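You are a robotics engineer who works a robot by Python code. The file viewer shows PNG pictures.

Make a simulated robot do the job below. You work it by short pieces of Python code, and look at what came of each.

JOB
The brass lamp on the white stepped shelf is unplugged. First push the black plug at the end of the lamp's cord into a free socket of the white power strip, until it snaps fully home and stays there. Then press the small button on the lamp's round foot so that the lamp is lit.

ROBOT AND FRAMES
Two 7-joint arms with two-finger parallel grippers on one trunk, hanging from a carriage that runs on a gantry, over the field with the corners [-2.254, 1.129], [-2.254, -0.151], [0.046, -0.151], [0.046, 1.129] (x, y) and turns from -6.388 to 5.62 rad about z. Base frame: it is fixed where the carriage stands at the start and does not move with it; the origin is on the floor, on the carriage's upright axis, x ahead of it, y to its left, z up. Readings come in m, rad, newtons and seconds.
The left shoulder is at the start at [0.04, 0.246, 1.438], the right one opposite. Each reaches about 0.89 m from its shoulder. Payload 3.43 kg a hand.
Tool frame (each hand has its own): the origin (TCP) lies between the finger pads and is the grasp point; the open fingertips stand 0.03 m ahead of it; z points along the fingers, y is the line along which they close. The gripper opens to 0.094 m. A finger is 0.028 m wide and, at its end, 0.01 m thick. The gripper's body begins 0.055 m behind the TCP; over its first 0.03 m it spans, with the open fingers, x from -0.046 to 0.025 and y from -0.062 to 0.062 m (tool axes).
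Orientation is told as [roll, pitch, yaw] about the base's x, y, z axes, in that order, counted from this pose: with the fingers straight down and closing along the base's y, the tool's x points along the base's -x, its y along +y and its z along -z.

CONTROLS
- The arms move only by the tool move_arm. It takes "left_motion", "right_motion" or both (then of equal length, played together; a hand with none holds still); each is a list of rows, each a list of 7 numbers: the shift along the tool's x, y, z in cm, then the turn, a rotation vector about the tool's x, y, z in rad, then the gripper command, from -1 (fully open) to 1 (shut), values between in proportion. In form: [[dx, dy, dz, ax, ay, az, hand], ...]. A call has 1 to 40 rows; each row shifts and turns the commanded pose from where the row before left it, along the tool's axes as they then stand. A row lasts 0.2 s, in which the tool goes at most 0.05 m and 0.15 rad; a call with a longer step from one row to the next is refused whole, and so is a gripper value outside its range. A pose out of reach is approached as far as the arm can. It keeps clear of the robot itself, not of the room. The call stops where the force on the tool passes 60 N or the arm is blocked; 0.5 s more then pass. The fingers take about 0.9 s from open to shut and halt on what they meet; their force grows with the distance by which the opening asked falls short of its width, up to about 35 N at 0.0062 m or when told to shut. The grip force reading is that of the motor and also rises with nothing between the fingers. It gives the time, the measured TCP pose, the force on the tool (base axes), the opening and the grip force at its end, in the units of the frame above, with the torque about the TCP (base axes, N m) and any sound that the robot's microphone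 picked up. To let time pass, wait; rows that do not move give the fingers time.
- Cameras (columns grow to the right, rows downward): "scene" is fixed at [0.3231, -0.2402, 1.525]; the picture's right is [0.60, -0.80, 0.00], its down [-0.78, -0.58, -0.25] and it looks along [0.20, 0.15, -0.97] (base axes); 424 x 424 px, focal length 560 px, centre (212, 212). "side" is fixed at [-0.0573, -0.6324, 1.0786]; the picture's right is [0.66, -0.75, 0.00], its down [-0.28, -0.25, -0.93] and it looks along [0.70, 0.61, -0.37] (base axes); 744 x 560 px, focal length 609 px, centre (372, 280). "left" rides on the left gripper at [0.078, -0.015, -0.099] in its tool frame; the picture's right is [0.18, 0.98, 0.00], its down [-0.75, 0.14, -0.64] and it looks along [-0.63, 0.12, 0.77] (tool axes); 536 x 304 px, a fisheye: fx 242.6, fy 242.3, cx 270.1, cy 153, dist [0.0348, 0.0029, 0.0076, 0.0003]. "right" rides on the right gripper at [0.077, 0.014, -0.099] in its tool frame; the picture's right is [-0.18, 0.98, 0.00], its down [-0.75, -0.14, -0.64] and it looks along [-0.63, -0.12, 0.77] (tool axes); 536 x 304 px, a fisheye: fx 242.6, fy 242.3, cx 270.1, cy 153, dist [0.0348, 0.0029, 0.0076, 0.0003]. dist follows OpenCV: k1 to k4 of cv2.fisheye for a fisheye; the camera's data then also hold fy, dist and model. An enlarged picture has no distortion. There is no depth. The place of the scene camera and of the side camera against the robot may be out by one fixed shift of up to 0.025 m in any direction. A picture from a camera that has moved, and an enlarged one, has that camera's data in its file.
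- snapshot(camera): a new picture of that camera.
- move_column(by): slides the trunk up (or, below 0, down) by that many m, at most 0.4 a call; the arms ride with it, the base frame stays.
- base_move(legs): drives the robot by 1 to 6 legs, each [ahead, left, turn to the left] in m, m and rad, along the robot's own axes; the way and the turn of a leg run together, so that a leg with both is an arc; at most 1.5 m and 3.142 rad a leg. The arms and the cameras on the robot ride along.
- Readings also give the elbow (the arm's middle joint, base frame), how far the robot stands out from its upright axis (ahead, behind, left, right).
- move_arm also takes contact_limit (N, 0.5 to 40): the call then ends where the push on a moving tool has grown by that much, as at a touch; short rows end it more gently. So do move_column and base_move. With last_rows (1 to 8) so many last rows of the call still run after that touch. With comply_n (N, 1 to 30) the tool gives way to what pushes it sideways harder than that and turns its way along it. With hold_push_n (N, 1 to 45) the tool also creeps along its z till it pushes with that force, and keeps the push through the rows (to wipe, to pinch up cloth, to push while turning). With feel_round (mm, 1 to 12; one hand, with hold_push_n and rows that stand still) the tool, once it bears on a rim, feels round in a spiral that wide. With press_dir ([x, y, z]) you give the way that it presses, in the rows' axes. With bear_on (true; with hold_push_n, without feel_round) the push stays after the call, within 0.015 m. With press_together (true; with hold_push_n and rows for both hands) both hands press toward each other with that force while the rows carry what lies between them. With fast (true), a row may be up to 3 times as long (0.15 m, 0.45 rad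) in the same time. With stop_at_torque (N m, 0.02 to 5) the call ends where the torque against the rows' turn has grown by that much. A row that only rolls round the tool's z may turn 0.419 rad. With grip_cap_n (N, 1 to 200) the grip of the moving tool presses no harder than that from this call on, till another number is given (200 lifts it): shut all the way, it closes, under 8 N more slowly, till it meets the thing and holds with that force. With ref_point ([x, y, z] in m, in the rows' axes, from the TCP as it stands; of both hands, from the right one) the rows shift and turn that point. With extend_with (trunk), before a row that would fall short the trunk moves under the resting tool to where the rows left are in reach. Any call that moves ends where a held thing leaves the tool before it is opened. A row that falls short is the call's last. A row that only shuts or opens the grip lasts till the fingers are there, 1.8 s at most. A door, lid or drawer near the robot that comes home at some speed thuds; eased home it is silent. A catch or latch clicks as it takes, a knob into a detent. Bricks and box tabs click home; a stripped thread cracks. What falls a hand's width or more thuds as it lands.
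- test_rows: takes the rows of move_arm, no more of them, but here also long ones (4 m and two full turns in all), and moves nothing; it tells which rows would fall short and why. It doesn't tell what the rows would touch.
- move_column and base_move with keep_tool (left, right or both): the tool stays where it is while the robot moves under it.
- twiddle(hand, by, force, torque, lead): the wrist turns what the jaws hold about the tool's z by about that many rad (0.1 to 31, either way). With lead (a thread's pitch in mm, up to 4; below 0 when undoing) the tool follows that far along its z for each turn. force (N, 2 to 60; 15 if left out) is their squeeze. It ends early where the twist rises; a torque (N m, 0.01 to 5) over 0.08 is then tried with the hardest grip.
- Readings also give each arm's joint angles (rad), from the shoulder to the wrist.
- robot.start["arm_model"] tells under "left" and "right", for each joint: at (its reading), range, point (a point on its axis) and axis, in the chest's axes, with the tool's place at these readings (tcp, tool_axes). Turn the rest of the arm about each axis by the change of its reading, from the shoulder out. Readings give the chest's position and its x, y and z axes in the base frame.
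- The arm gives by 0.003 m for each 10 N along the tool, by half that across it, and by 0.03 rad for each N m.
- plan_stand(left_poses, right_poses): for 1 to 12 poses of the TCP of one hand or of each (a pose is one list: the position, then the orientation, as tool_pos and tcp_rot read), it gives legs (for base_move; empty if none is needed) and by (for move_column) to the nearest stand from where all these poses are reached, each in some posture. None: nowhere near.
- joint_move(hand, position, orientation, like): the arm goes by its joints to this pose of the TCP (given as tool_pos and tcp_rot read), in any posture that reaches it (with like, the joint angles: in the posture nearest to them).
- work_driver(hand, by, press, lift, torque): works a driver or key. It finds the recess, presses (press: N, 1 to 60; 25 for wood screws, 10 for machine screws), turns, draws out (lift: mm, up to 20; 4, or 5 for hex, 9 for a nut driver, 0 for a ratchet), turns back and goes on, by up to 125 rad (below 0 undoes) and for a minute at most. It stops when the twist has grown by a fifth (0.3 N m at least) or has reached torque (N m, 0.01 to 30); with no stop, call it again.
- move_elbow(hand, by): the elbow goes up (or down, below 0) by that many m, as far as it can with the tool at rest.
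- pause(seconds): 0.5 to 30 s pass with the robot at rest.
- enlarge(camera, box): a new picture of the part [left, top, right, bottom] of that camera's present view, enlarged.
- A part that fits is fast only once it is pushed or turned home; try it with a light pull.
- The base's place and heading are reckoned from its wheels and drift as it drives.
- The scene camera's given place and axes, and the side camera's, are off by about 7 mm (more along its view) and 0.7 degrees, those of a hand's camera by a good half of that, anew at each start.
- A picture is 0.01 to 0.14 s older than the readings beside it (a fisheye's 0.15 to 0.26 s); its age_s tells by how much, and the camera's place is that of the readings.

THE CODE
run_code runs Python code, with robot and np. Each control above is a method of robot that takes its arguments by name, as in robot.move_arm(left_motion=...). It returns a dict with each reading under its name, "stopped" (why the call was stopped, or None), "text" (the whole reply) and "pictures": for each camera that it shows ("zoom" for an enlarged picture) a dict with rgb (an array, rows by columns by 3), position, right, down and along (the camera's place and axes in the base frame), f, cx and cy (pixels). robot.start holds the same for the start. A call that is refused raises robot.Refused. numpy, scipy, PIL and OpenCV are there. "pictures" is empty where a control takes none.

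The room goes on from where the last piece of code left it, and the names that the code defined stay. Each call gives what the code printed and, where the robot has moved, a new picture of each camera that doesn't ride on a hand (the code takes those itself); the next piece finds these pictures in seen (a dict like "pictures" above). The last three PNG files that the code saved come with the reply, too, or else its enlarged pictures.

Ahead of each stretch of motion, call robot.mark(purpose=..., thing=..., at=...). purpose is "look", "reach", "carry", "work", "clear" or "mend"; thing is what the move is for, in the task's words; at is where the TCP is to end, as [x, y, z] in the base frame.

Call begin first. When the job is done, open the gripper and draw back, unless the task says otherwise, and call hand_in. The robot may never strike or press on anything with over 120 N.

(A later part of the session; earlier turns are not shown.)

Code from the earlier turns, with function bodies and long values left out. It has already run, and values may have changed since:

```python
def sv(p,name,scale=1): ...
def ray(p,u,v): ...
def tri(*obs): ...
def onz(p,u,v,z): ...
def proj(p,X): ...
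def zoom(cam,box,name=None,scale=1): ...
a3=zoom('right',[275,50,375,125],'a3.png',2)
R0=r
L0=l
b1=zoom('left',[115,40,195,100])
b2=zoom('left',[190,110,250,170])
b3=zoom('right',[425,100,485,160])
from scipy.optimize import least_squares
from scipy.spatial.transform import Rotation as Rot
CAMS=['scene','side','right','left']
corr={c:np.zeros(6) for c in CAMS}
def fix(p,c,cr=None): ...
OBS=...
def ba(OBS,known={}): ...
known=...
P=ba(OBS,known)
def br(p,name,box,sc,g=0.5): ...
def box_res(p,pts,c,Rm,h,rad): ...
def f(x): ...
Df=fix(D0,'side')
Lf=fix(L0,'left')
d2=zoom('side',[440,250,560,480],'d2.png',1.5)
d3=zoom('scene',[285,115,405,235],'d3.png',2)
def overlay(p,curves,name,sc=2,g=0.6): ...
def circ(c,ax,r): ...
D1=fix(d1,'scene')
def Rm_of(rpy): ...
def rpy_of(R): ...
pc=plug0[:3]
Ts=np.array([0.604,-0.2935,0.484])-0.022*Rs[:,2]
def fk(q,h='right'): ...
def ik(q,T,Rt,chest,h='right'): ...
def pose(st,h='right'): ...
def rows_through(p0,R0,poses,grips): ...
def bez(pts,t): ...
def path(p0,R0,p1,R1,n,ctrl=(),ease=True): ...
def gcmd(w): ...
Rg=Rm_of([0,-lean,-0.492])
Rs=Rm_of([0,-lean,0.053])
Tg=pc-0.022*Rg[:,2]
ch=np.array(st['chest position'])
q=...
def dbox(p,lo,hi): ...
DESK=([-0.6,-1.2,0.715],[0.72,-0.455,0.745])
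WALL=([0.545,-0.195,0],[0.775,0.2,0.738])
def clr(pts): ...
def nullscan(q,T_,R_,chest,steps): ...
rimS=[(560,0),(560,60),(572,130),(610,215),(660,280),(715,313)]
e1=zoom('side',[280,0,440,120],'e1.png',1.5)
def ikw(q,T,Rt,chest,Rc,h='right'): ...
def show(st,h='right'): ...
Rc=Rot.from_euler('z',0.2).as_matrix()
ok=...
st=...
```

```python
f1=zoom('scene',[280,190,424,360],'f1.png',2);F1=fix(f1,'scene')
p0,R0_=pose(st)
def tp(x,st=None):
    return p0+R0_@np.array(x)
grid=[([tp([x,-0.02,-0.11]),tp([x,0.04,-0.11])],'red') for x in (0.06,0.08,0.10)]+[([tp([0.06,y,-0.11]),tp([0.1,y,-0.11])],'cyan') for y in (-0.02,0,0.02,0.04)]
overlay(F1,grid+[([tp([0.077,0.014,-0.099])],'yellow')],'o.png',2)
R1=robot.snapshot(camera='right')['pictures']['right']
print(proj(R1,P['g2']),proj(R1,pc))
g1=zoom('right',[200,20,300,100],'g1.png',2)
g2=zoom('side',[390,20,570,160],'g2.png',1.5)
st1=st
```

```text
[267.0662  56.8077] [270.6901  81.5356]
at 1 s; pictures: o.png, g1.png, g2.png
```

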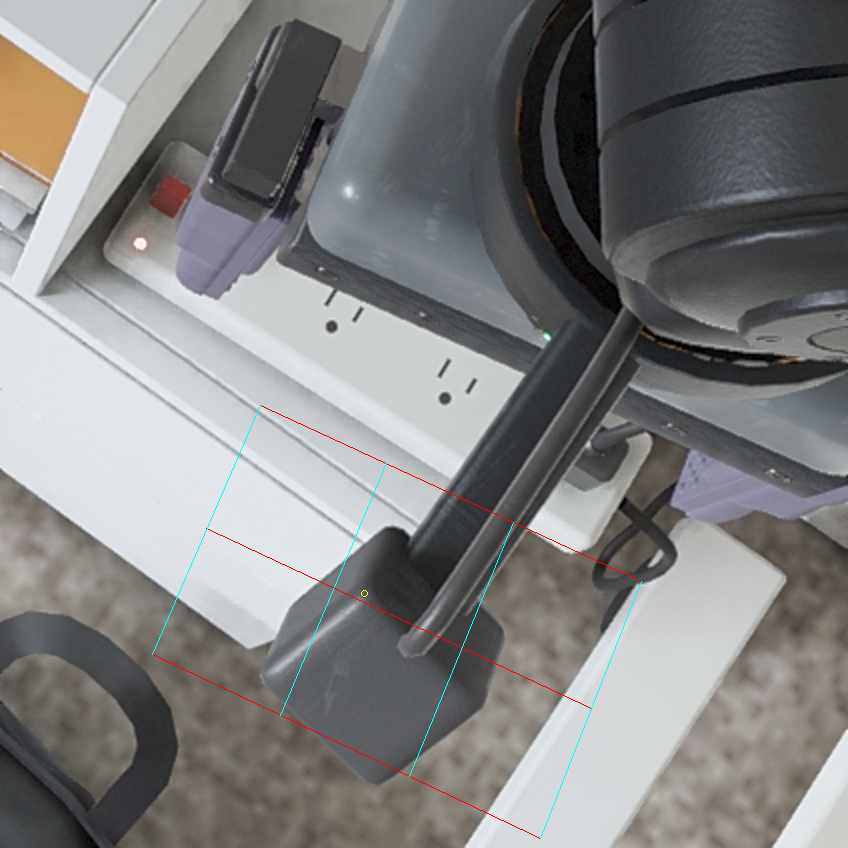

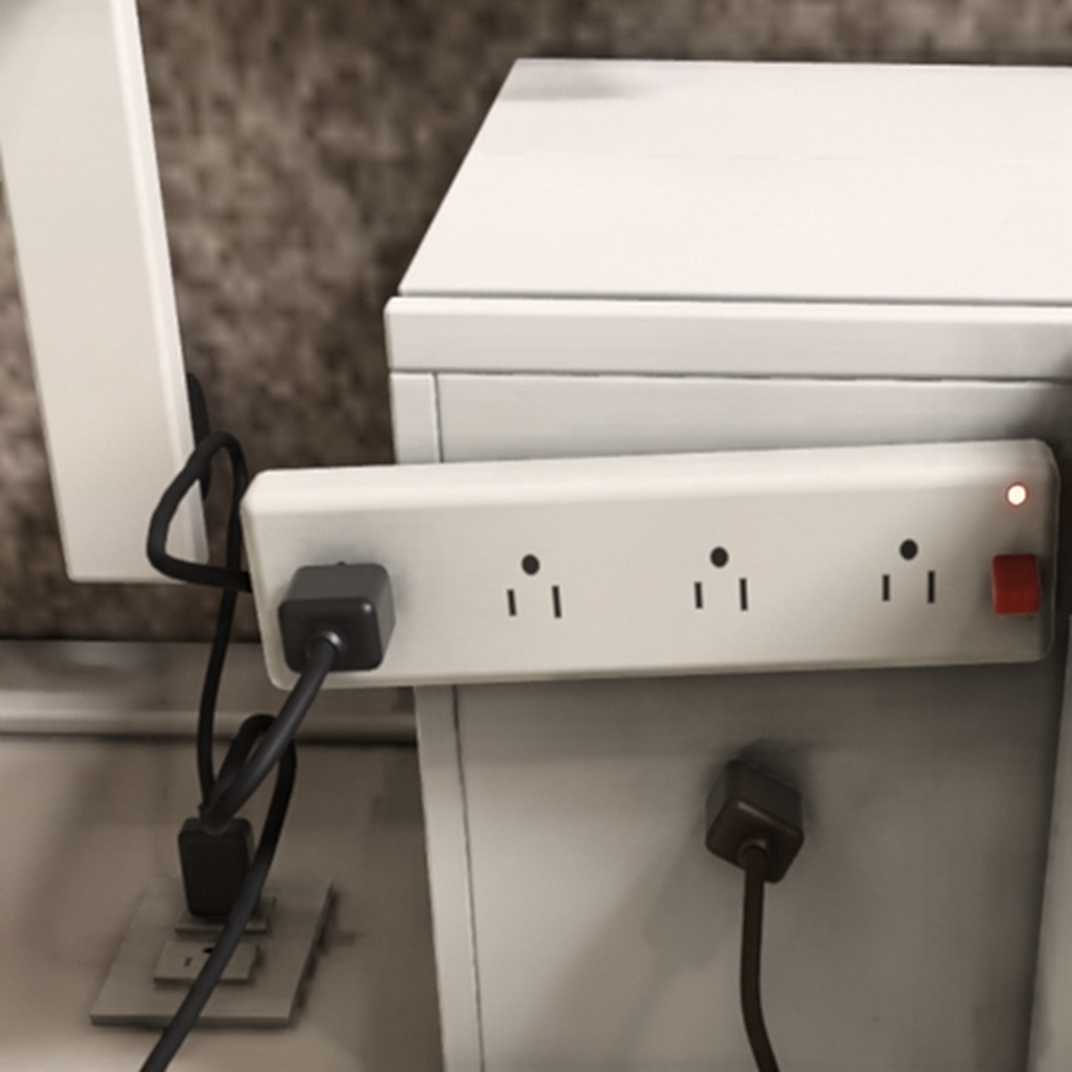

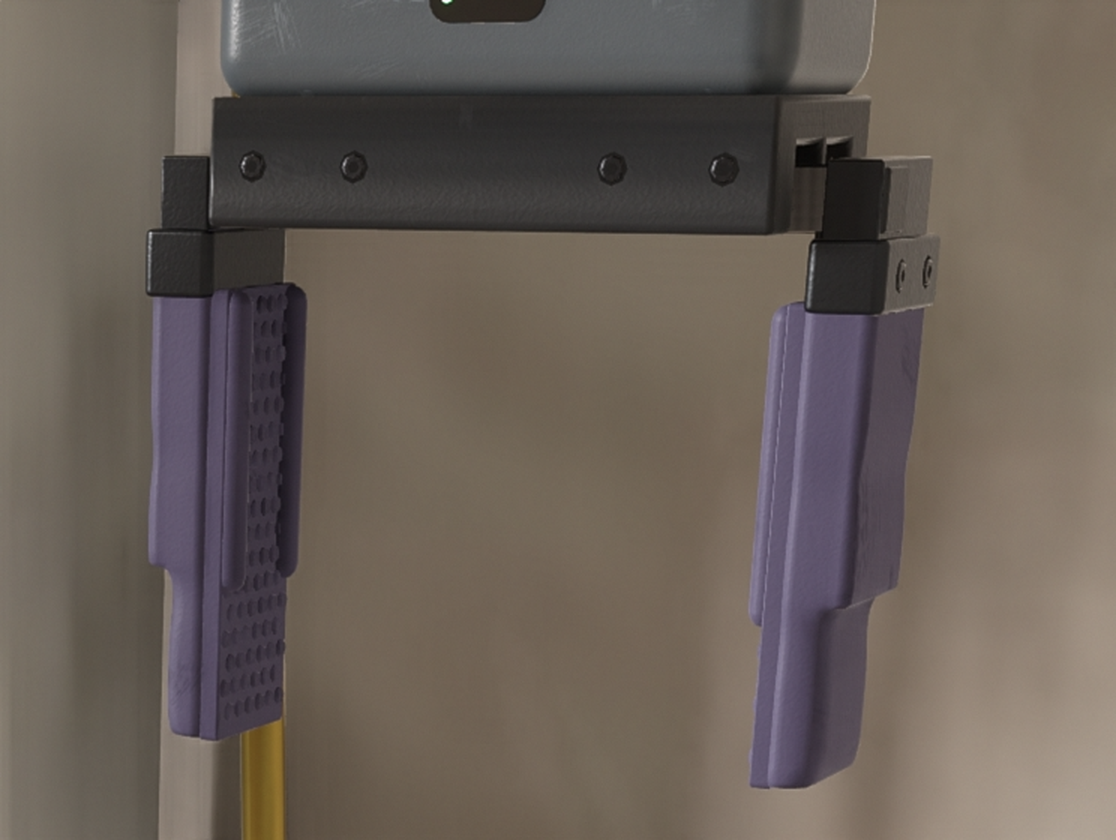

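```python
G1=fix(g1,'right');D2=fix(d2,'side');D3=fix(d3,'scene');G2=fix(g2,'side')
for n,uv in [('led',(1016,494)),('g1',(908.5,549.5)),('g2',(719.5,557)),('g3',(530.5,565))]: print(n,onz(G1,uv[0]/2,uv[1]/2,0.467)-P[n])
for x,uv in [([0.013,0.047,0.03],(218,739)),([-0.013,0.047,0.03],(283,720)),([0.013,-0.047,0.03],(751,786))]: print(proj(G2,tp(x))*1.5-uv)
cS=np.array([(195,102),(270,142),(330,177),(385,222),(410,262),(450,298),(487,325),(505,380),(518,440),(512,510),(495,575),(477,625),(440,675),(400,722)])/2
cD=np.array([(420,76),(480,90),(520,130),(555,205),(590,295),(625,365),(655,450),(670,520),(668,590),(657,635),(633,675),(626,715)])/1.5
h1=zoom('right',[230,60,370,200],'h1.png',2);H1=fix(h1,'right')
```

```text
led [-0.0033 -0.0056 -0.0002]
g1 [-0.0033 -0.0053 -0.0001]
g2 [-0.0035 -0.0052 -0.    ]
g3 [-0.0031 -0.0054 -0.0009]
[3.1819 8.6673]
[-0.1839  6.3698]
[-8.274   8.6873]
at 1 s; pictures: h1.png
```

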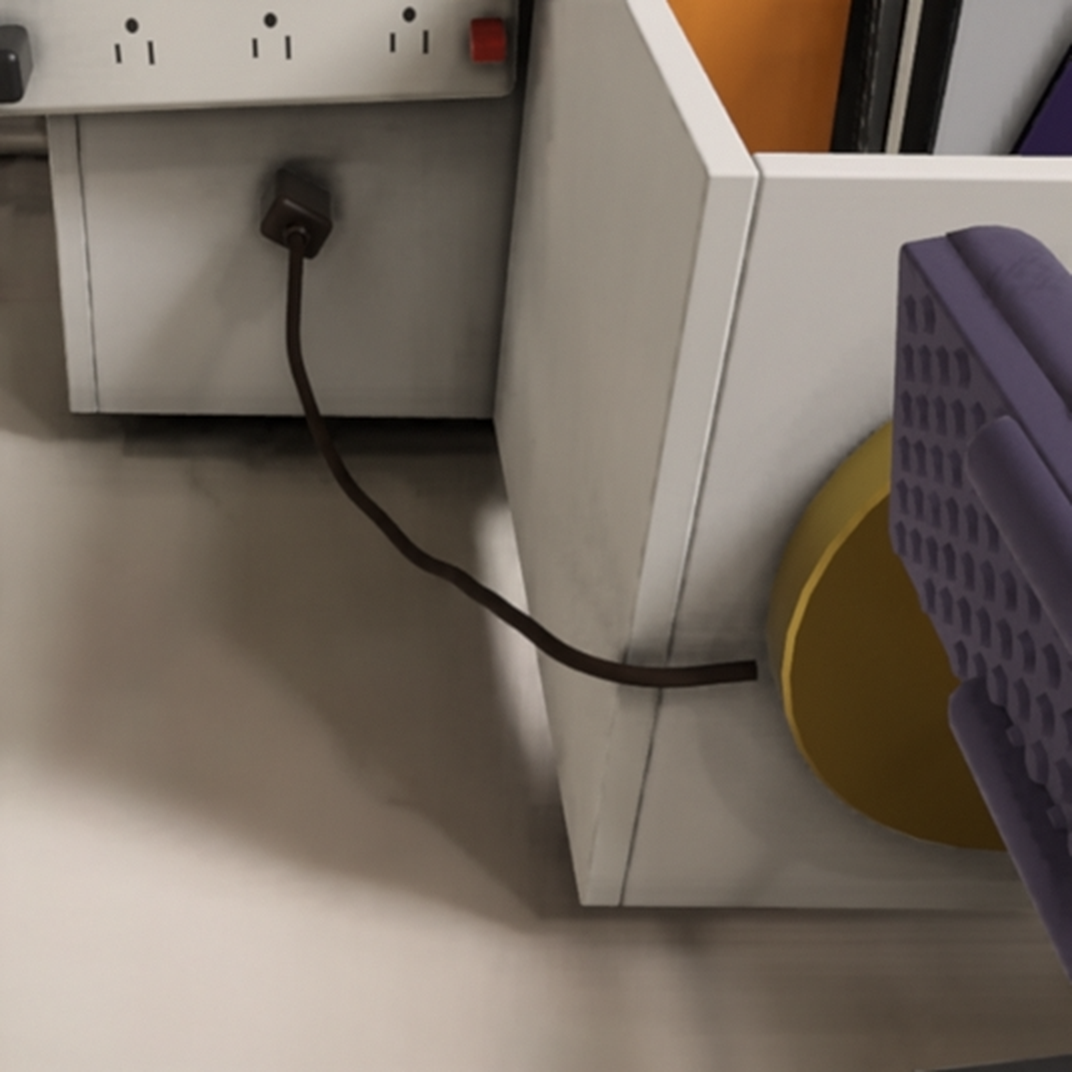

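```python
for n,uv in [('led',(1016,494)),('g1',(908.5,549.5)),('g2',(719.5,557)),('g3',(530.5,565)),('top',(754.5,853))]: OBS[n].append(('right',g1,uv[0]/2,uv[1]/2))
for n,uv in [('stepFR',(709,178)),('stepBR',(581,904)),('lowBR',(70,412))]: OBS[n].append(('right',h1,uv[0]/2,uv[1]/2))
OBS['cord0']=[('scene',d3,190/2,101/2),('right',h1,757/2,671/2),('side',d2,418/1.5,76/1.5)]
OBS['wallB']=[('scene',d3,290/2,325/2),('right',h1,494/2,418/2),('side',d2,555/1.5,622/1.5)]
for n,x,uv in [('f1',[0.013,0.047,0.03],(218,739)),('f2',[-0.013,0.047,0.03],(283,720)),('f3',[0.013,-0.047,0.03],(751,786))]:
    OBS[n]=[('side',g2,uv[0]/1.5,uv[1]/1.5)];known[n]=(tp(x),np.array([0.002,0.002,0.0012]))
P=ba(OBS,known)
D2=fix(d2,'side');D3=fix(d3,'scene');H1=fix(h1,'right')
cH=np.array([(757,671),(660,678),(590,665),(530,630),(470,585),(420,560),(385,520),(345,480),(315,420),(295,360),(294,300),(297,240)])/2
def dense(c): return np.vstack([np.linspace(c[i],c[i+1],25) for i in range(len(c)-1)])
dH,dS=dense(cH),dense(cS);CORD=[]
for c in cD:
    o,d=ray(D2,*c);ts=np.linspace(0.8,1.15,350)
    cost=[np.min(np.linalg.norm(dH-proj(H1,o+t*d),axis=1))**2*4+np.min(np.linalg.norm(dS-proj(D3,o+t*d),axis=1))**2 for t in ts]
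    CORD.append(o+ts[np.argmin(cost)]*d);print(CORD[-1],round(min(cost),1))
CORD=np.array(CORD)
```

```text
scene [ 0.0013  0.0056  0.022  -0.0015  0.0056  0.0016] [0.0038 0.0044 0.0045 0.0054 0.0053 0.0046]
side [-0.004   0.0005  0.0103  0.0032 -0.0031 -0.0035] [0.0028 0.0029 0.003  0.0043 0.0043 0.0047]
right [-0.0019 -0.0024  0.0055  0.0073 -0.0038 -0.002 ] [0.0009 0.0012 0.0015 0.0055 0.0042 0.0022]
left [-0.0154 -0.0014  0.0039 -0.0099 -0.0021 -0.007 ] [0.0029 0.0024 0.0034 0.0059 0.0048 0.005 ]
led [ 0.5712 -0.2256  0.4881] [0.0036 0.0019 0.0034] [0.6, 0.1, 0.5, 0.7]
g1 [ 0.585  -0.2518  0.488 ] [0.0036 0.0019 0.0032] [0.6, 0.3, 0.9, 0.5, 0.2]
g2 [ 0.5877 -0.2997  0.488 ] [0.0037 0.002  0.0032] [0.3, 0.3, 0.9, 0.5, 0.1]
g3 [ 0.5898 -0.3475  0.49  ] [0.0038 0.0022 0.0037] [0.2, 0.4, 0.3, 0.4]
top [ 0.6611 -0.2898  0.5006] [0.004  0.0021 0.0031] [0.3, 0.5, 0.9, 0.5]
btn [ 0.5987 -0.079   0.7716] [0.0026 0.0018 0.0021] [1.1, 0.7, 1.5, 0.5]
pole [ 0.6616 -0.1175  0.7676] [0.003  0.0018 0.0021] [1.6, 0.8, 1.0, 0.9]
stepFR [ 0.5391 -0.2029  0.7458] [0.0023 0.0013 0.0026] [0.8, 0.5, 1.5, 0.6]
stepBR [ 0.7568 -0.2033  0.7457] [0.0041 0.002  0.003 ] [0.6, 0.2, 0.7]
lowBR [ 0.7578 -0.383   0.4597] [0.0057 0.0028 0.0064] [0.7, 0.3, 1.4]
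lowFR [ 0.5388 -0.3831  0.4607] [0.0039 0.0025 0.0046] [3.1, 2.1, 1.2]
divF [ 0.5365 -0.0054  0.7483] [0.0027 0.0024 0.003 ] [1.0, 0.6, 0.2, 0.6]
wallF [ 0.5382 -0.2044  0.4605] [0.0037 0.0021 0.0039] [0.8, 0.3, 0.3]
fLn [ 0.3958 -0.3674  0.9729] [0.0011 0.0006 0.0006] [0.6, 0.3]
fLf [ 0.4226 -0.3676  0.9729] [0.0012 0.0006 0.0006] [0.1]
fRn [ 0.3964 -0.461   0.9729] [0.0011 0.0008 0.0007] [1.2, 0.9]
cord0 [ 0.6624 -0.1719  0.7554] [0.003  0.0017 0.0023] [0.7, 0.2, 1.0]
wallB [ 0.7571 -0.2049  0.4608] [0.0049 0.0025 0.0042] [0.4, 0.7, 0.2]
f1 [ 0.4585 -0.2446  0.9724] [0.0021 0.0017 0.0008] [0.3]
f2 [ 0.484  -0.2398  0.9722] [0.0022 0.0017 0.0008] [0.3]
f3 [ 0.4769 -0.3367  0.9727] [0.0021 0.0013 0.0008] [0.3]
[ 0.6628 -0.1718  0.7551] 9.6
[ 0.6652 -0.1984  0.7552] 3.4
[ 0.6706 -0.2146  0.7409] 5.0
[ 0.6816 -0.2268  0.7083] 1.0
[ 0.6992 -0.2368  0.6649] 0.1
[ 0.7127 -0.2488  0.6313] 0.2
[ 0.6996 -0.2723  0.6056] 0.7
[ 0.7175 -0.2741  0.5645] 1.0
[ 0.6954 -0.2868  0.5464] 0.6
[ 0.6827 -0.29    0.5323] 0.9
[ 0.6645 -0.2899  0.5224] 0.9
[ 0.6644 -0.2888  0.5022] 23.9
at 1 s; pictures: none, as the robot has not moved
```

```python
print(g2['position'],f1['position'])
OLD=[id(x) for x in (a3,b1,b2,b3,R0,L0)];OLDK=['fLn','fLf','fRn'];drift=np.zeros(4)
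def dr(x,d): return Rot.from_euler('z',d[3]).apply(x)+d[:3]
def undr(x,d): return Rot.from_euler('z',-d[3]).apply(x-d[:3])
def ba(OBS,known={},extra=None,quiet=False):
    global drift
    names=list(OBS)
    X0=[P[n] if n in P else known[n][0] if n in known else tri(*[(fix(p,c),u,v) for c,p,u,v in OBS[n]])[0] for n in names]
    def res(x,det=None):
        cr={c:x[6*i:6*i+6] for i,c in enumerate(CAMS)};d=x[24:28]
        out=list(d/[0.002,0.002,0.0007,0.005]);cache={}
        for c in CAMS:
            s=(0.014,0.012) if c in('scene','side') else (0.003,0.006)
            out+=list(cr[c][:3]/s[0])+list(cr[c][3:]/s[1])
        PP={}
        for j,n in enumerate(names):
            X=x[28+3*j:31+3*j];PP[n]=X;Xo=undr(X,d)
            for c,p,u,v in OBS[n]:
                if id(p) not in cache: cache[id(p)]=fix(p,c,cr)
                r_=(proj(cache[id(p)],Xo if id(p) in OLD else X)-[u,v])
                out+=list(r_/(1.2 if p['f']>700 else 1.0))
                if det is not None: det.setdefault(n,[]).append(round(float(np.linalg.norm(r_)),1))
            if n in known: out+=list(((Xo if n in OLDK else X)-known[n][0])/known[n][1])
        if extra: out+=list(extra(PP))
        return np.array(out)
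    x0=np.concatenate([corr[c] for c in CAMS]+[drift]+X0)
    s=least_squares(res,x0,x_scale=0.01)
    sd=np.sqrt(np.diag(np.linalg.inv(s.jac.T@s.jac)));det={};res(s.x,det);drift=s.x[24:28];print('drift',drift,sd[24:28],'cost',s.cost)
    for i,c in enumerate(CAMS): corr[c]=s.x[6*i:6*i+6];print(c,corr[c],sd[6*i:6*i+6])
    PP={n:s.x[28+3*j:31+3*j] for j,n in enumerate(names)}
    for j,n in enumerate(names): print(n,PP[n],sd[28+3*j:31+3*j],det[n])
    return PP
for n in ('f1','f2','f3'): known[n]=(known[n][0],np.array([0.001,0.0007,0.0007]))
P=ba(OBS,known)
def cordfit():
    D2=fix(d2,'side');D3=fix(d3,'scene');H1=fix(h1,'right');C=[]
    for c in cD:
        o,d=ray(D2,*c);ts=np.linspace(0.8,1.15,350)
        cost=[np.min(np.linalg.norm(dH-proj(H1,o+t*d),axis=1))**2*4+np.min(np.linalg.norm(dS-proj(D3,o+t*d),axis=1))**2 for t in ts]
        C.append(o+ts[np.argmin(cost)]*d);print(C[-1]-P['top'],round(min(cost),1))
    return np.array(C)
CORD=cordfit()
```

```text
[-0.0573 -0.6324  1.0786] [ 0.3231 -0.2402  1.525 ]
drift [-0.0012 -0.0002 -0.0003 -0.0062] [0.0009 0.0012 0.0006 0.002 ] cost 25.525114985544207
scene [-0.0016  0.0039  0.0089  0.0003  0.0038  0.0046] [0.0029 0.0035 0.0039 0.0042 0.004  0.0042]
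side [-0.0091  0.0025 -0.0037  0.0007 -0.0008  0.0002] [0.003  0.0024 0.0035 0.0035 0.0043 0.0035]
right [-0.0024 -0.0024  0.0032  0.0068  0.0002 -0.0001] [0.0008 0.0009 0.0012 0.0037 0.0036 0.0032]
left [-0.0035  0.0009  0.0026 -0.0113 -0.0006 -0.0061] [0.0023 0.0019 0.0022 0.0039 0.004  0.0038]
led [ 0.5749 -0.2213  0.4724] [0.0026 0.0018 0.0038] [0.7, 0.1, 0.2, 0.7]
g1 [ 0.5891 -0.2483  0.4722] [0.0026 0.0017 0.0038] [0.7, 0.3, 0.4, 0.5, 0.2]
g2 [ 0.5918 -0.2976  0.4721] [0.0027 0.0017 0.0038] [0.5, 0.2, 0.2, 0.6, 0.2]
g3 [ 0.594  -0.3469  0.4733] [0.0028 0.0018 0.0043] [0.4, 0.4, 0.4, 0.8]
top [ 0.6675 -0.2876  0.4847] [0.003  0.0018 0.0038] [0.3, 0.5, 1.2, 0.6]
btn [ 0.6037 -0.0714  0.7645] [0.0021 0.0017 0.0018] [1.0, 1.0, 1.2, 0.3]
pole [ 0.6683 -0.1113  0.7602] [0.0024 0.0016 0.0019] [1.2, 1.0, 1.8, 0.6]
stepFR [ 0.5415 -0.1992  0.7381] [0.0018 0.0012 0.0024] [1.3, 0.8, 1.6, 0.7]
stepBR [ 0.7662 -0.1993  0.7371] [0.0036 0.0018 0.003 ] [0.4, 0.2, 0.4]
lowBR [ 0.7684 -0.384   0.4393] [0.0045 0.0024 0.0062] [0.7, 0.1, 0.8]
lowFR [ 0.541  -0.3833  0.443 ] [0.0027 0.0019 0.0047] [2.6, 1.7, 1.0]
divF [0.5401 0.0044 0.7409] [0.0024 0.0024 0.0027] [0.9, 0.6, 0.3, 0.5]
wallF [ 0.541  -0.1992  0.444 ] [0.0027 0.002  0.0041] [0.8, 0.2, 0.2]
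fLn [ 0.3918 -0.3692  0.9728] [0.0012 0.0009 0.0006] [0.2, 0.3]
fLf [ 0.4181 -0.37    0.9728] [0.0014 0.0009 0.0006] [0.4]
fRn [ 0.3921 -0.4642  0.9726] [0.0014 0.001  0.0007] [0.3, 0.3]
cord0 [ 0.6689 -0.167   0.7475] [0.0024 0.0015 0.0021] [0.8, 0.2, 1.0]
wallB [ 0.767  -0.2001  0.443 ] [0.0039 0.0023 0.0046] [0.2, 0.6, 0.3]
f1 [ 0.4571 -0.2433  0.9719] [0.0008 0.0006 0.0005] [0.2]
f2 [ 0.483  -0.2385  0.9716] [0.0008 0.0006 0.0005] [0.3]
f3 [ 0.4769 -0.3365  0.9719] [0.0009 0.0006 0.0005] [0.8]
[0.0019 0.1206 0.2625] 11.6
[0.0046 0.0935 0.2625] 5.5
[0.0108 0.0773 0.2474] 6.4
[0.0208 0.064  0.2145] 0.5
[0.0396 0.0542 0.1692] 0.4
[0.0537 0.042  0.1344] 0.4
[0.0386 0.0172 0.1089] 0.5
[0.0584 0.016  0.0655] 0.6
[0.0358 0.0031 0.0468] 0.1
[ 0.0228 -0.0001  0.0323] 1.3
[0.0042 0.0002 0.022 ] 0.9
[0.003  0.0008 0.002 ] 21.5
at 1 s; pictures: none, as the robot has not moved
```

```python
def Rflip(yaw,lean): return Rm_of([0,-lean,yaw])@Rot.from_euler('z',np.pi).as_matrix()
lean=np.radians(10)
pc=P['top']+[0.0005,0,-0.025];Rg=Rflip(-0.495,lean);Rs=Rflip(0.05,lean)
Tg=pc-0.022*Rg[:,2];Ts=P['g2']+[0.009,0,0.017]-0.022*Rs[:,2]
T1=np.array([0.625,-0.30,0.965]);p0,R0_=pose(st);q=st['right_joint angles'];ch=np.array(st['chest position']);Rc=np.array(st['chest axes']).T
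ps=path(p0,R0_,T1,Rg,22)
for T_,R_ in ps: q,e,pts,axs=ikw(q,T_,R_,ch,Rc)
print(q,e,pts[3],clr(pts-[0,0,0.4]))
for nm,T_,R_ in [('g',Tg,Rg),('s',Ts,Rs),('s+',Ts+[0,0,0.035],Rs)]:
    q2,e,pts,axs=ikw(q,T_,R_,ch+[0,0,-0.4],Rc);print(nm,np.round(q2,2),round(e,4),pts[3],pts[4],clr(pts))
GO=gcmd(0.055)
rows=rows_through(p0,R0_,ps,[GO]*22)
t_=robot.test_rows(right_motion=rows+rows_through(T1,Rg,[(Tg+[0,0,0.4],Rg),(Ts+[0,0,0.44],Rs),(Ts+[0,0,0.4],Rs)],[0]*3))['text'];print(t_,rows[10])
if t_.startswith('every row'):
    robot.mark(purpose='reach',thing='black plug',at=T1.tolist())
    st=robot.move_arm(right_motion=rows);show(st)
    R2=robot.snapshot(camera='right')['pictures']['right'];sv(R2,'r.png',2);st2=st
```

```text
[ 0.9849  0.872  -1.2403  1.1146 -1.157  -0.392  -0.7753] 8.878474635976893e-07 [ 0.3347 -0.389   1.3126] (np.float64(0.164), np.float64(0.09))
g [ 1.    0.52 -1.32  0.47 -0.95 -0.25 -1.07] 0.0 [ 0.3713 -0.2827  0.8758] [ 0.624  -0.2832  0.7446] (np.float64(0.172), np.float64(0.075))
s [ 0.91  0.92 -1.35  1.16 -0.94 -0.27 -1.32] 0.0 [ 0.317  -0.4031  0.9015] [ 0.5571 -0.3199  0.7729] (np.float64(0.129), np.float64(0.104))
s+ [ 0.95  0.97 -1.33  1.26 -1.02 -0.28 -1.27] 0.0 [ 0.3136 -0.4161  0.9174] [ 0.5585 -0.3207  0.8078] (np.float64(0.143), np.float64(0.104))
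every row is in reach [-0.18073959018166172, -0.8002921091703985, 0.2445508731236045, 0.012077877710142983, 0.0043144881099181085, -0.1383393196005891, -0.17021276595744683]
stopped: None t 6.1
  tool_pos [0.6243, -0.3009, 0.9651]
  tcp_rot [-0.002, 0.178, 2.645]
  contact_force [-0.7, 0.4, 0.0]
  wrist_torque [0.05, 0.01, 0.01]
  finger_gap 0.0547
  grasp_force 0.1
  joint angles [1.14, 0.883, -1.531, 1.141, -1.079, -0.262, -0.667]
  elbow [0.3487, -0.3873, 1.3399]
  chest [-0.0029, 0.0396, 1.4365] [-0.0016, 0.0388, 0.202]
  right joints allow a turn about the tool's z of [6.283, -2.793]
at 6 s; pictures: scene, side, r.png
```

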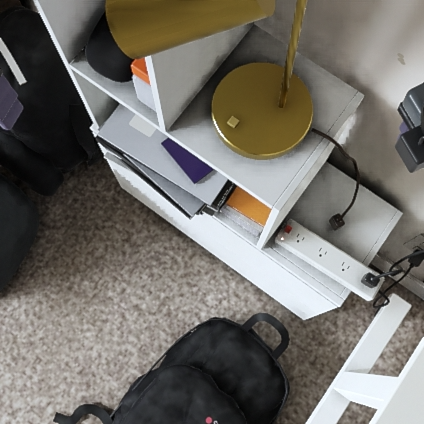

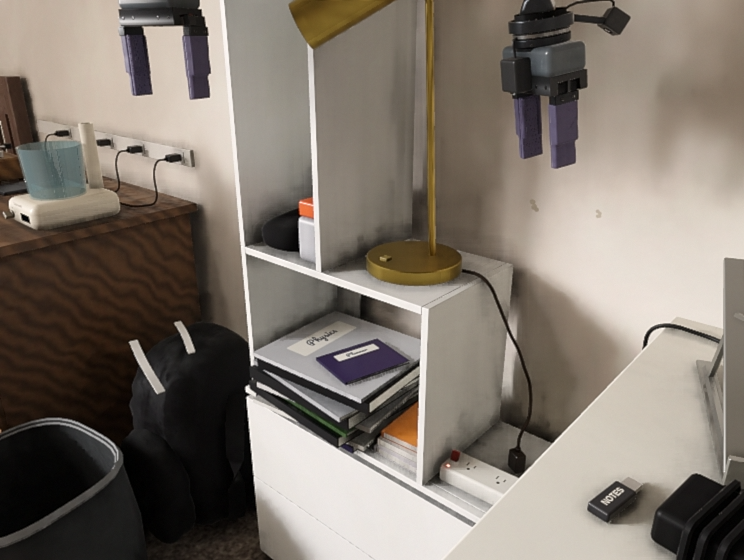

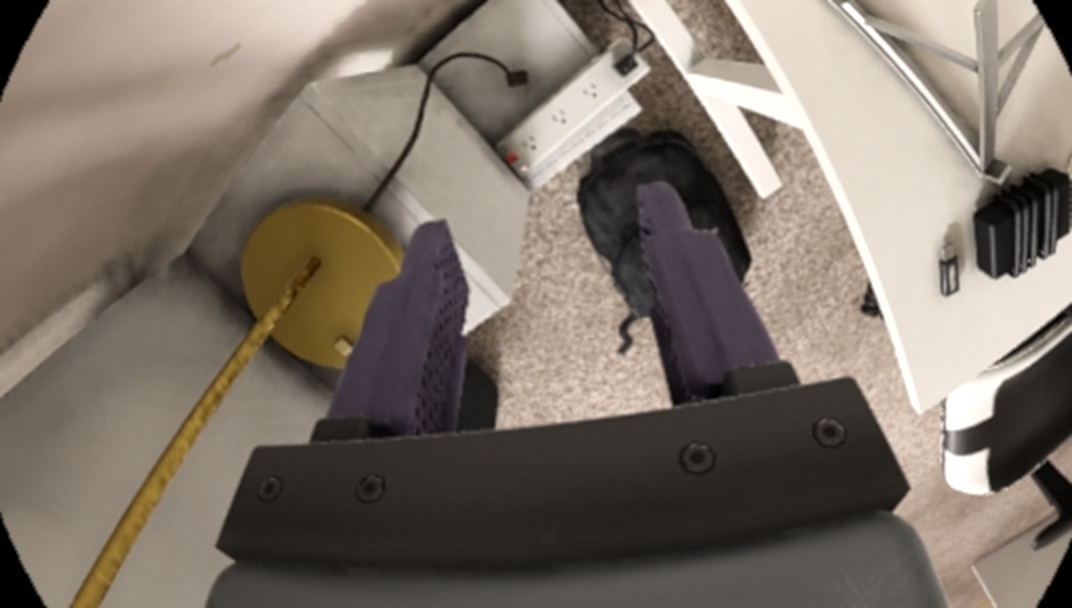

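```python
i1=zoom('right',[235,0,335,100],'i1.png',2)
i2=zoom('side',[490,70,610,180],'i2.png',1.5)
```

```text
at 6 s; pictures: i1.png, i2.png
```

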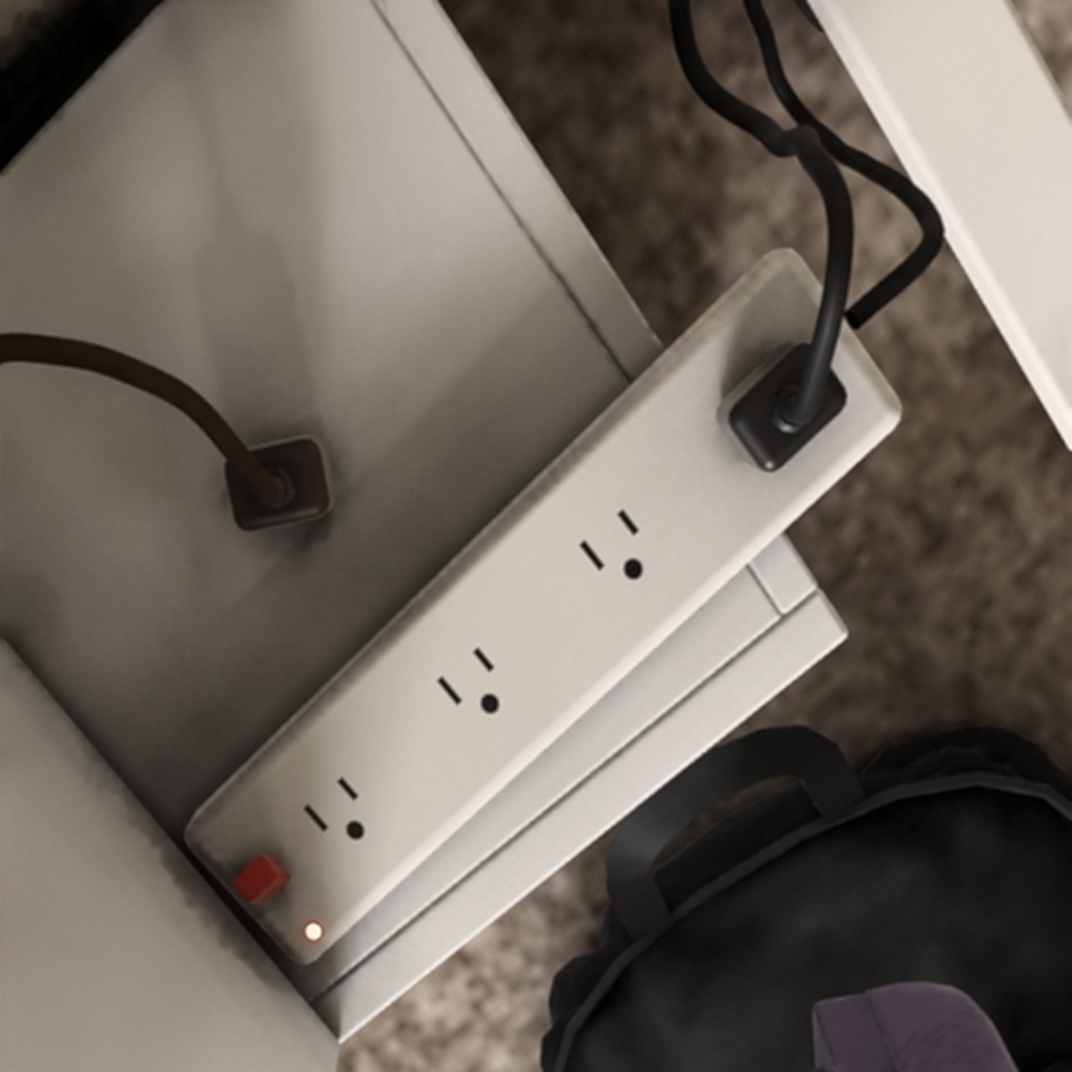

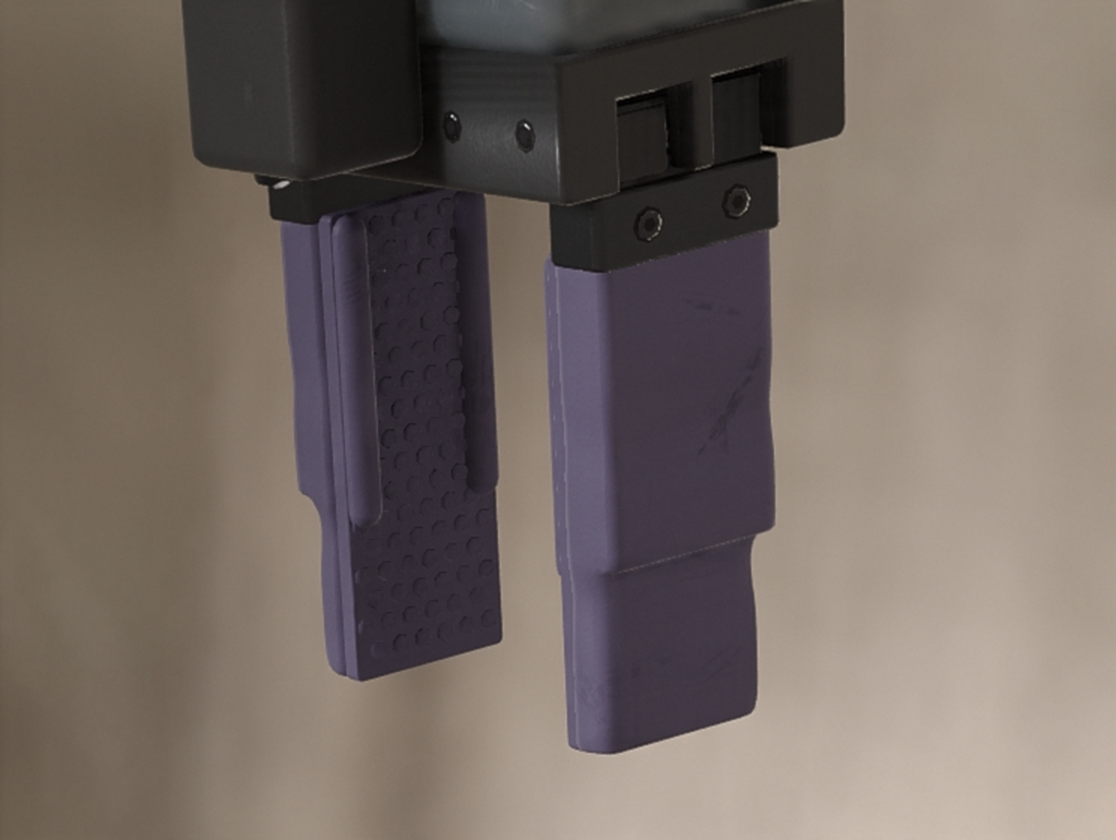

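```python
p0,R0_=pose(st)
for n,uv in [('led',(313.5,931)),('g1',(355.5,830)),('g2',(490,703.5)),('g3',(633.5,569)),('wallF',(339,1042))]: OBS[n].append(('right',i1,uv[0]/2,uv[1]/2))
for n,uv in [('stepFR',(510,301)),('stepBR',(313,82))]: OBS[n].append(('right',R2,uv[0]/2,uv[1]/2))
w=0.0547/2
for n,x,uv in [('f4',[-0.013,-w,0.03],(360,680)),('f5',[0.013,-w,0.03],(502,642)),('f6',[-0.013,w,0.03],(569,746))]:
    OBS[n]=[('side',i2,uv[0]/1.5,uv[1]/1.5)];known[n]=(tp(x),np.array([0.001,0.001,0.0007]))
OBS.pop('lowFR');OBS.pop('pole')
P=ba(OBS,known)
if P['stepFR'][1]>-0.21 and P['g2'][2]<0.49:
    robot.mark(purpose='reach',thing='black plug',at=(T1-[0,0,0.4]).tolist())
    st=robot.move_column(by=-0.4);show(st);st3=st
    R3=robot.snapshot(camera='right')['pictures']['right'];sv(R3,'r.png',2)
```

```text
drift [-0.0023 -0.0004 -0.0006 -0.0079] [0.0009 0.0012 0.0005 0.002 ] cost 27.332811280819595
scene [-0.001   0.0047  0.0033  0.0055  0.0013  0.0037] [0.0025 0.0035 0.0037 0.0035 0.0026 0.004 ]
side [-0.0092  0.0031 -0.0071  0.0004 -0.0018  0.0016] [0.0022 0.0019 0.0029 0.0025 0.0029 0.0018]
right [-0.0024 -0.002   0.0046  0.004   0.0047  0.0027] [0.0006 0.0008 0.001  0.0014 0.0017 0.0029]
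left [-0.0003  0.0033  0.0032 -0.0141  0.0057 -0.0048] [0.0022 0.0019 0.0026 0.0036 0.0035 0.0035]
led [ 0.5802 -0.217   0.4642] [0.0005 0.0004 0.0023] [0.4, 0.2, 0.5, 0.7, 0.3]
g1 [ 0.5946 -0.2443  0.4638] [0.0004 0.0003 0.0023] [0.3, 0.2, 0.4, 0.0, 0.2, 0.3]
g2 [ 0.5974 -0.2942  0.4635] [0.0004 0.0003 0.0023] [0.2, 0.2, 0.2, 0.2, 0.2, 0.4]
g3 [ 0.6001 -0.3443  0.4631] [0.0005 0.0005 0.0027] [0.4, 0.2, 0.5, 0.5, 0.7]
top [ 0.6739 -0.2843  0.4767] [0.0007 0.0004 0.0023] [0.3, 0.2, 0.8, 1.0]
btn [ 0.6082 -0.0666  0.7612] [0.001  0.001  0.0011] [0.7, 0.9, 0.6, 0.2]
stepFR [ 0.5453 -0.1959  0.7342] [0.0008 0.0007 0.0017] [1.0, 1.1, 1.7, 1.2, 1.7]
stepBR [ 0.7728 -0.1961  0.7333] [0.0017 0.0011 0.002 ] [0.5, 0.4, 0.3, 0.4]
lowBR [ 0.7769 -0.3818  0.4298] [0.0029 0.0009 0.0054] [0.8, 0.4, 0.4]
divF [0.5437 0.0101 0.7376] [0.0017 0.0018 0.0021] [0.8, 0.6, 0.5, 0.4]
wallF [ 0.5453 -0.1951  0.4361] [0.0006 0.0006 0.0025] [0.7, 0.8, 1.3, 1.2]
fLn [ 0.3914 -0.3699  0.9726] [0.0011 0.0008 0.0006] [0.7, 0.3]
fLf [ 0.4168 -0.371   0.9728] [0.0013 0.0008 0.0006] [0.3]
fRn [ 0.3917 -0.4651  0.9722] [0.0013 0.0009 0.0007] [0.3, 0.8]
cord0 [ 0.6742 -0.1635  0.7439] [0.0012 0.0008 0.0015] [1.0, 0.2, 1.3]
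wallB [ 0.7752 -0.1952  0.434 ] [0.0016 0.001  0.0031] [0.2, 0.7, 0.3]
f1 [ 0.4569 -0.2432  0.9718] [0.0008 0.0006 0.0004] [0.2]
f2 [ 0.4829 -0.2384  0.9715] [0.0008 0.0006 0.0004] [0.3]
f3 [ 0.4771 -0.3367  0.9716] [0.0009 0.0005 0.0004] [1.0]
f4 [ 0.6303 -0.2721  0.9336] [0.0009 0.0006 0.0004] [0.5]
f5 [ 0.6532 -0.2851  0.9381] [0.0009 0.0006 0.0005] [0.2]
f6 [ 0.6046 -0.3211  0.9332] [0.0009 0.0006 0.0004] [0.1]
stopped: None t 11.6
  tool_pos [0.6246, -0.2995, 0.567]
  tcp_rot [0.0, 0.178, 2.645]
  contact_force [1.3, -0.3, 0.0]
  wrist_torque [-0.03, -0.01, 0.01]
  finger_gap 0.0547
  grasp_force 0.0
  joint angles [1.147, 0.883, -1.543, 1.143, -1.075, -0.257, -0.661]
  elbow [0.3438, -0.388, 0.9404]
  chest [-0.0033, 0.0392, 1.0386] [-0.0016, 0.0388, 0.202]
at 12 s; pictures: scene, side, r.png
```

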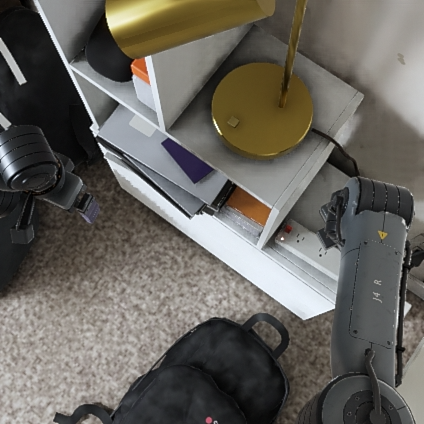

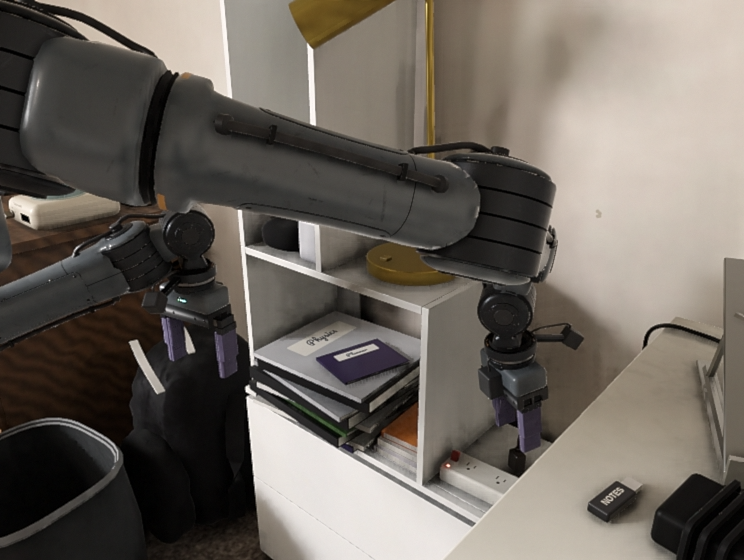

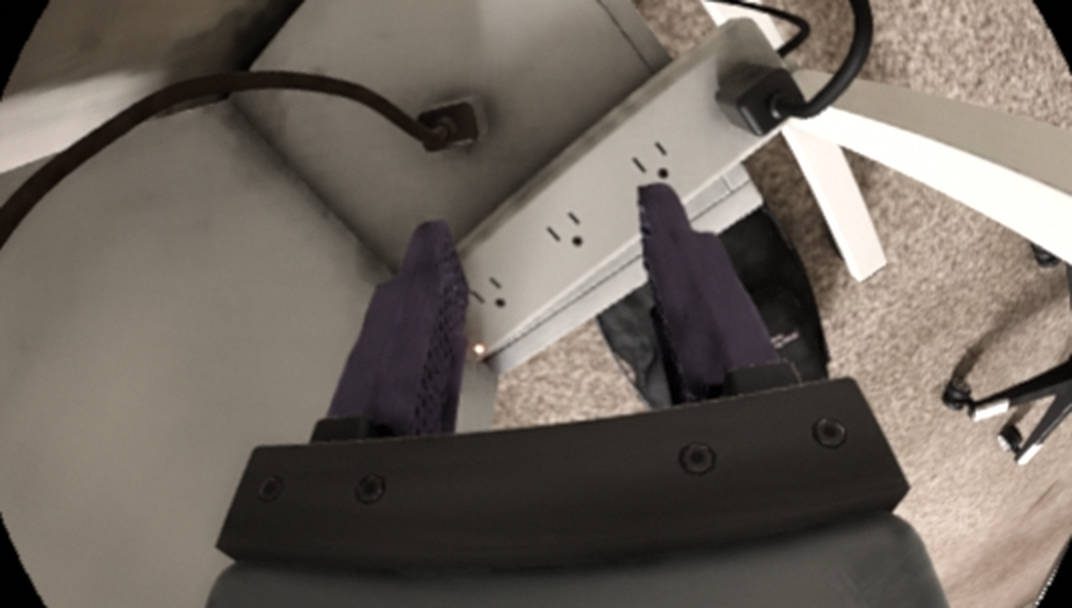

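```python
j1=zoom('right',[225,60,350,185],'j1.png',2)
j2=zoom('right',[195,30,255,90]);br(j2,'j2.png',(0,0,536,536),2)
j3=zoom('side',[435,395,569,496]);br(j3,'j3.png',(0,0,744,560),2,0.7)
```

```text
at 12 s; pictures: j1.png, j2.png, j3.png
```

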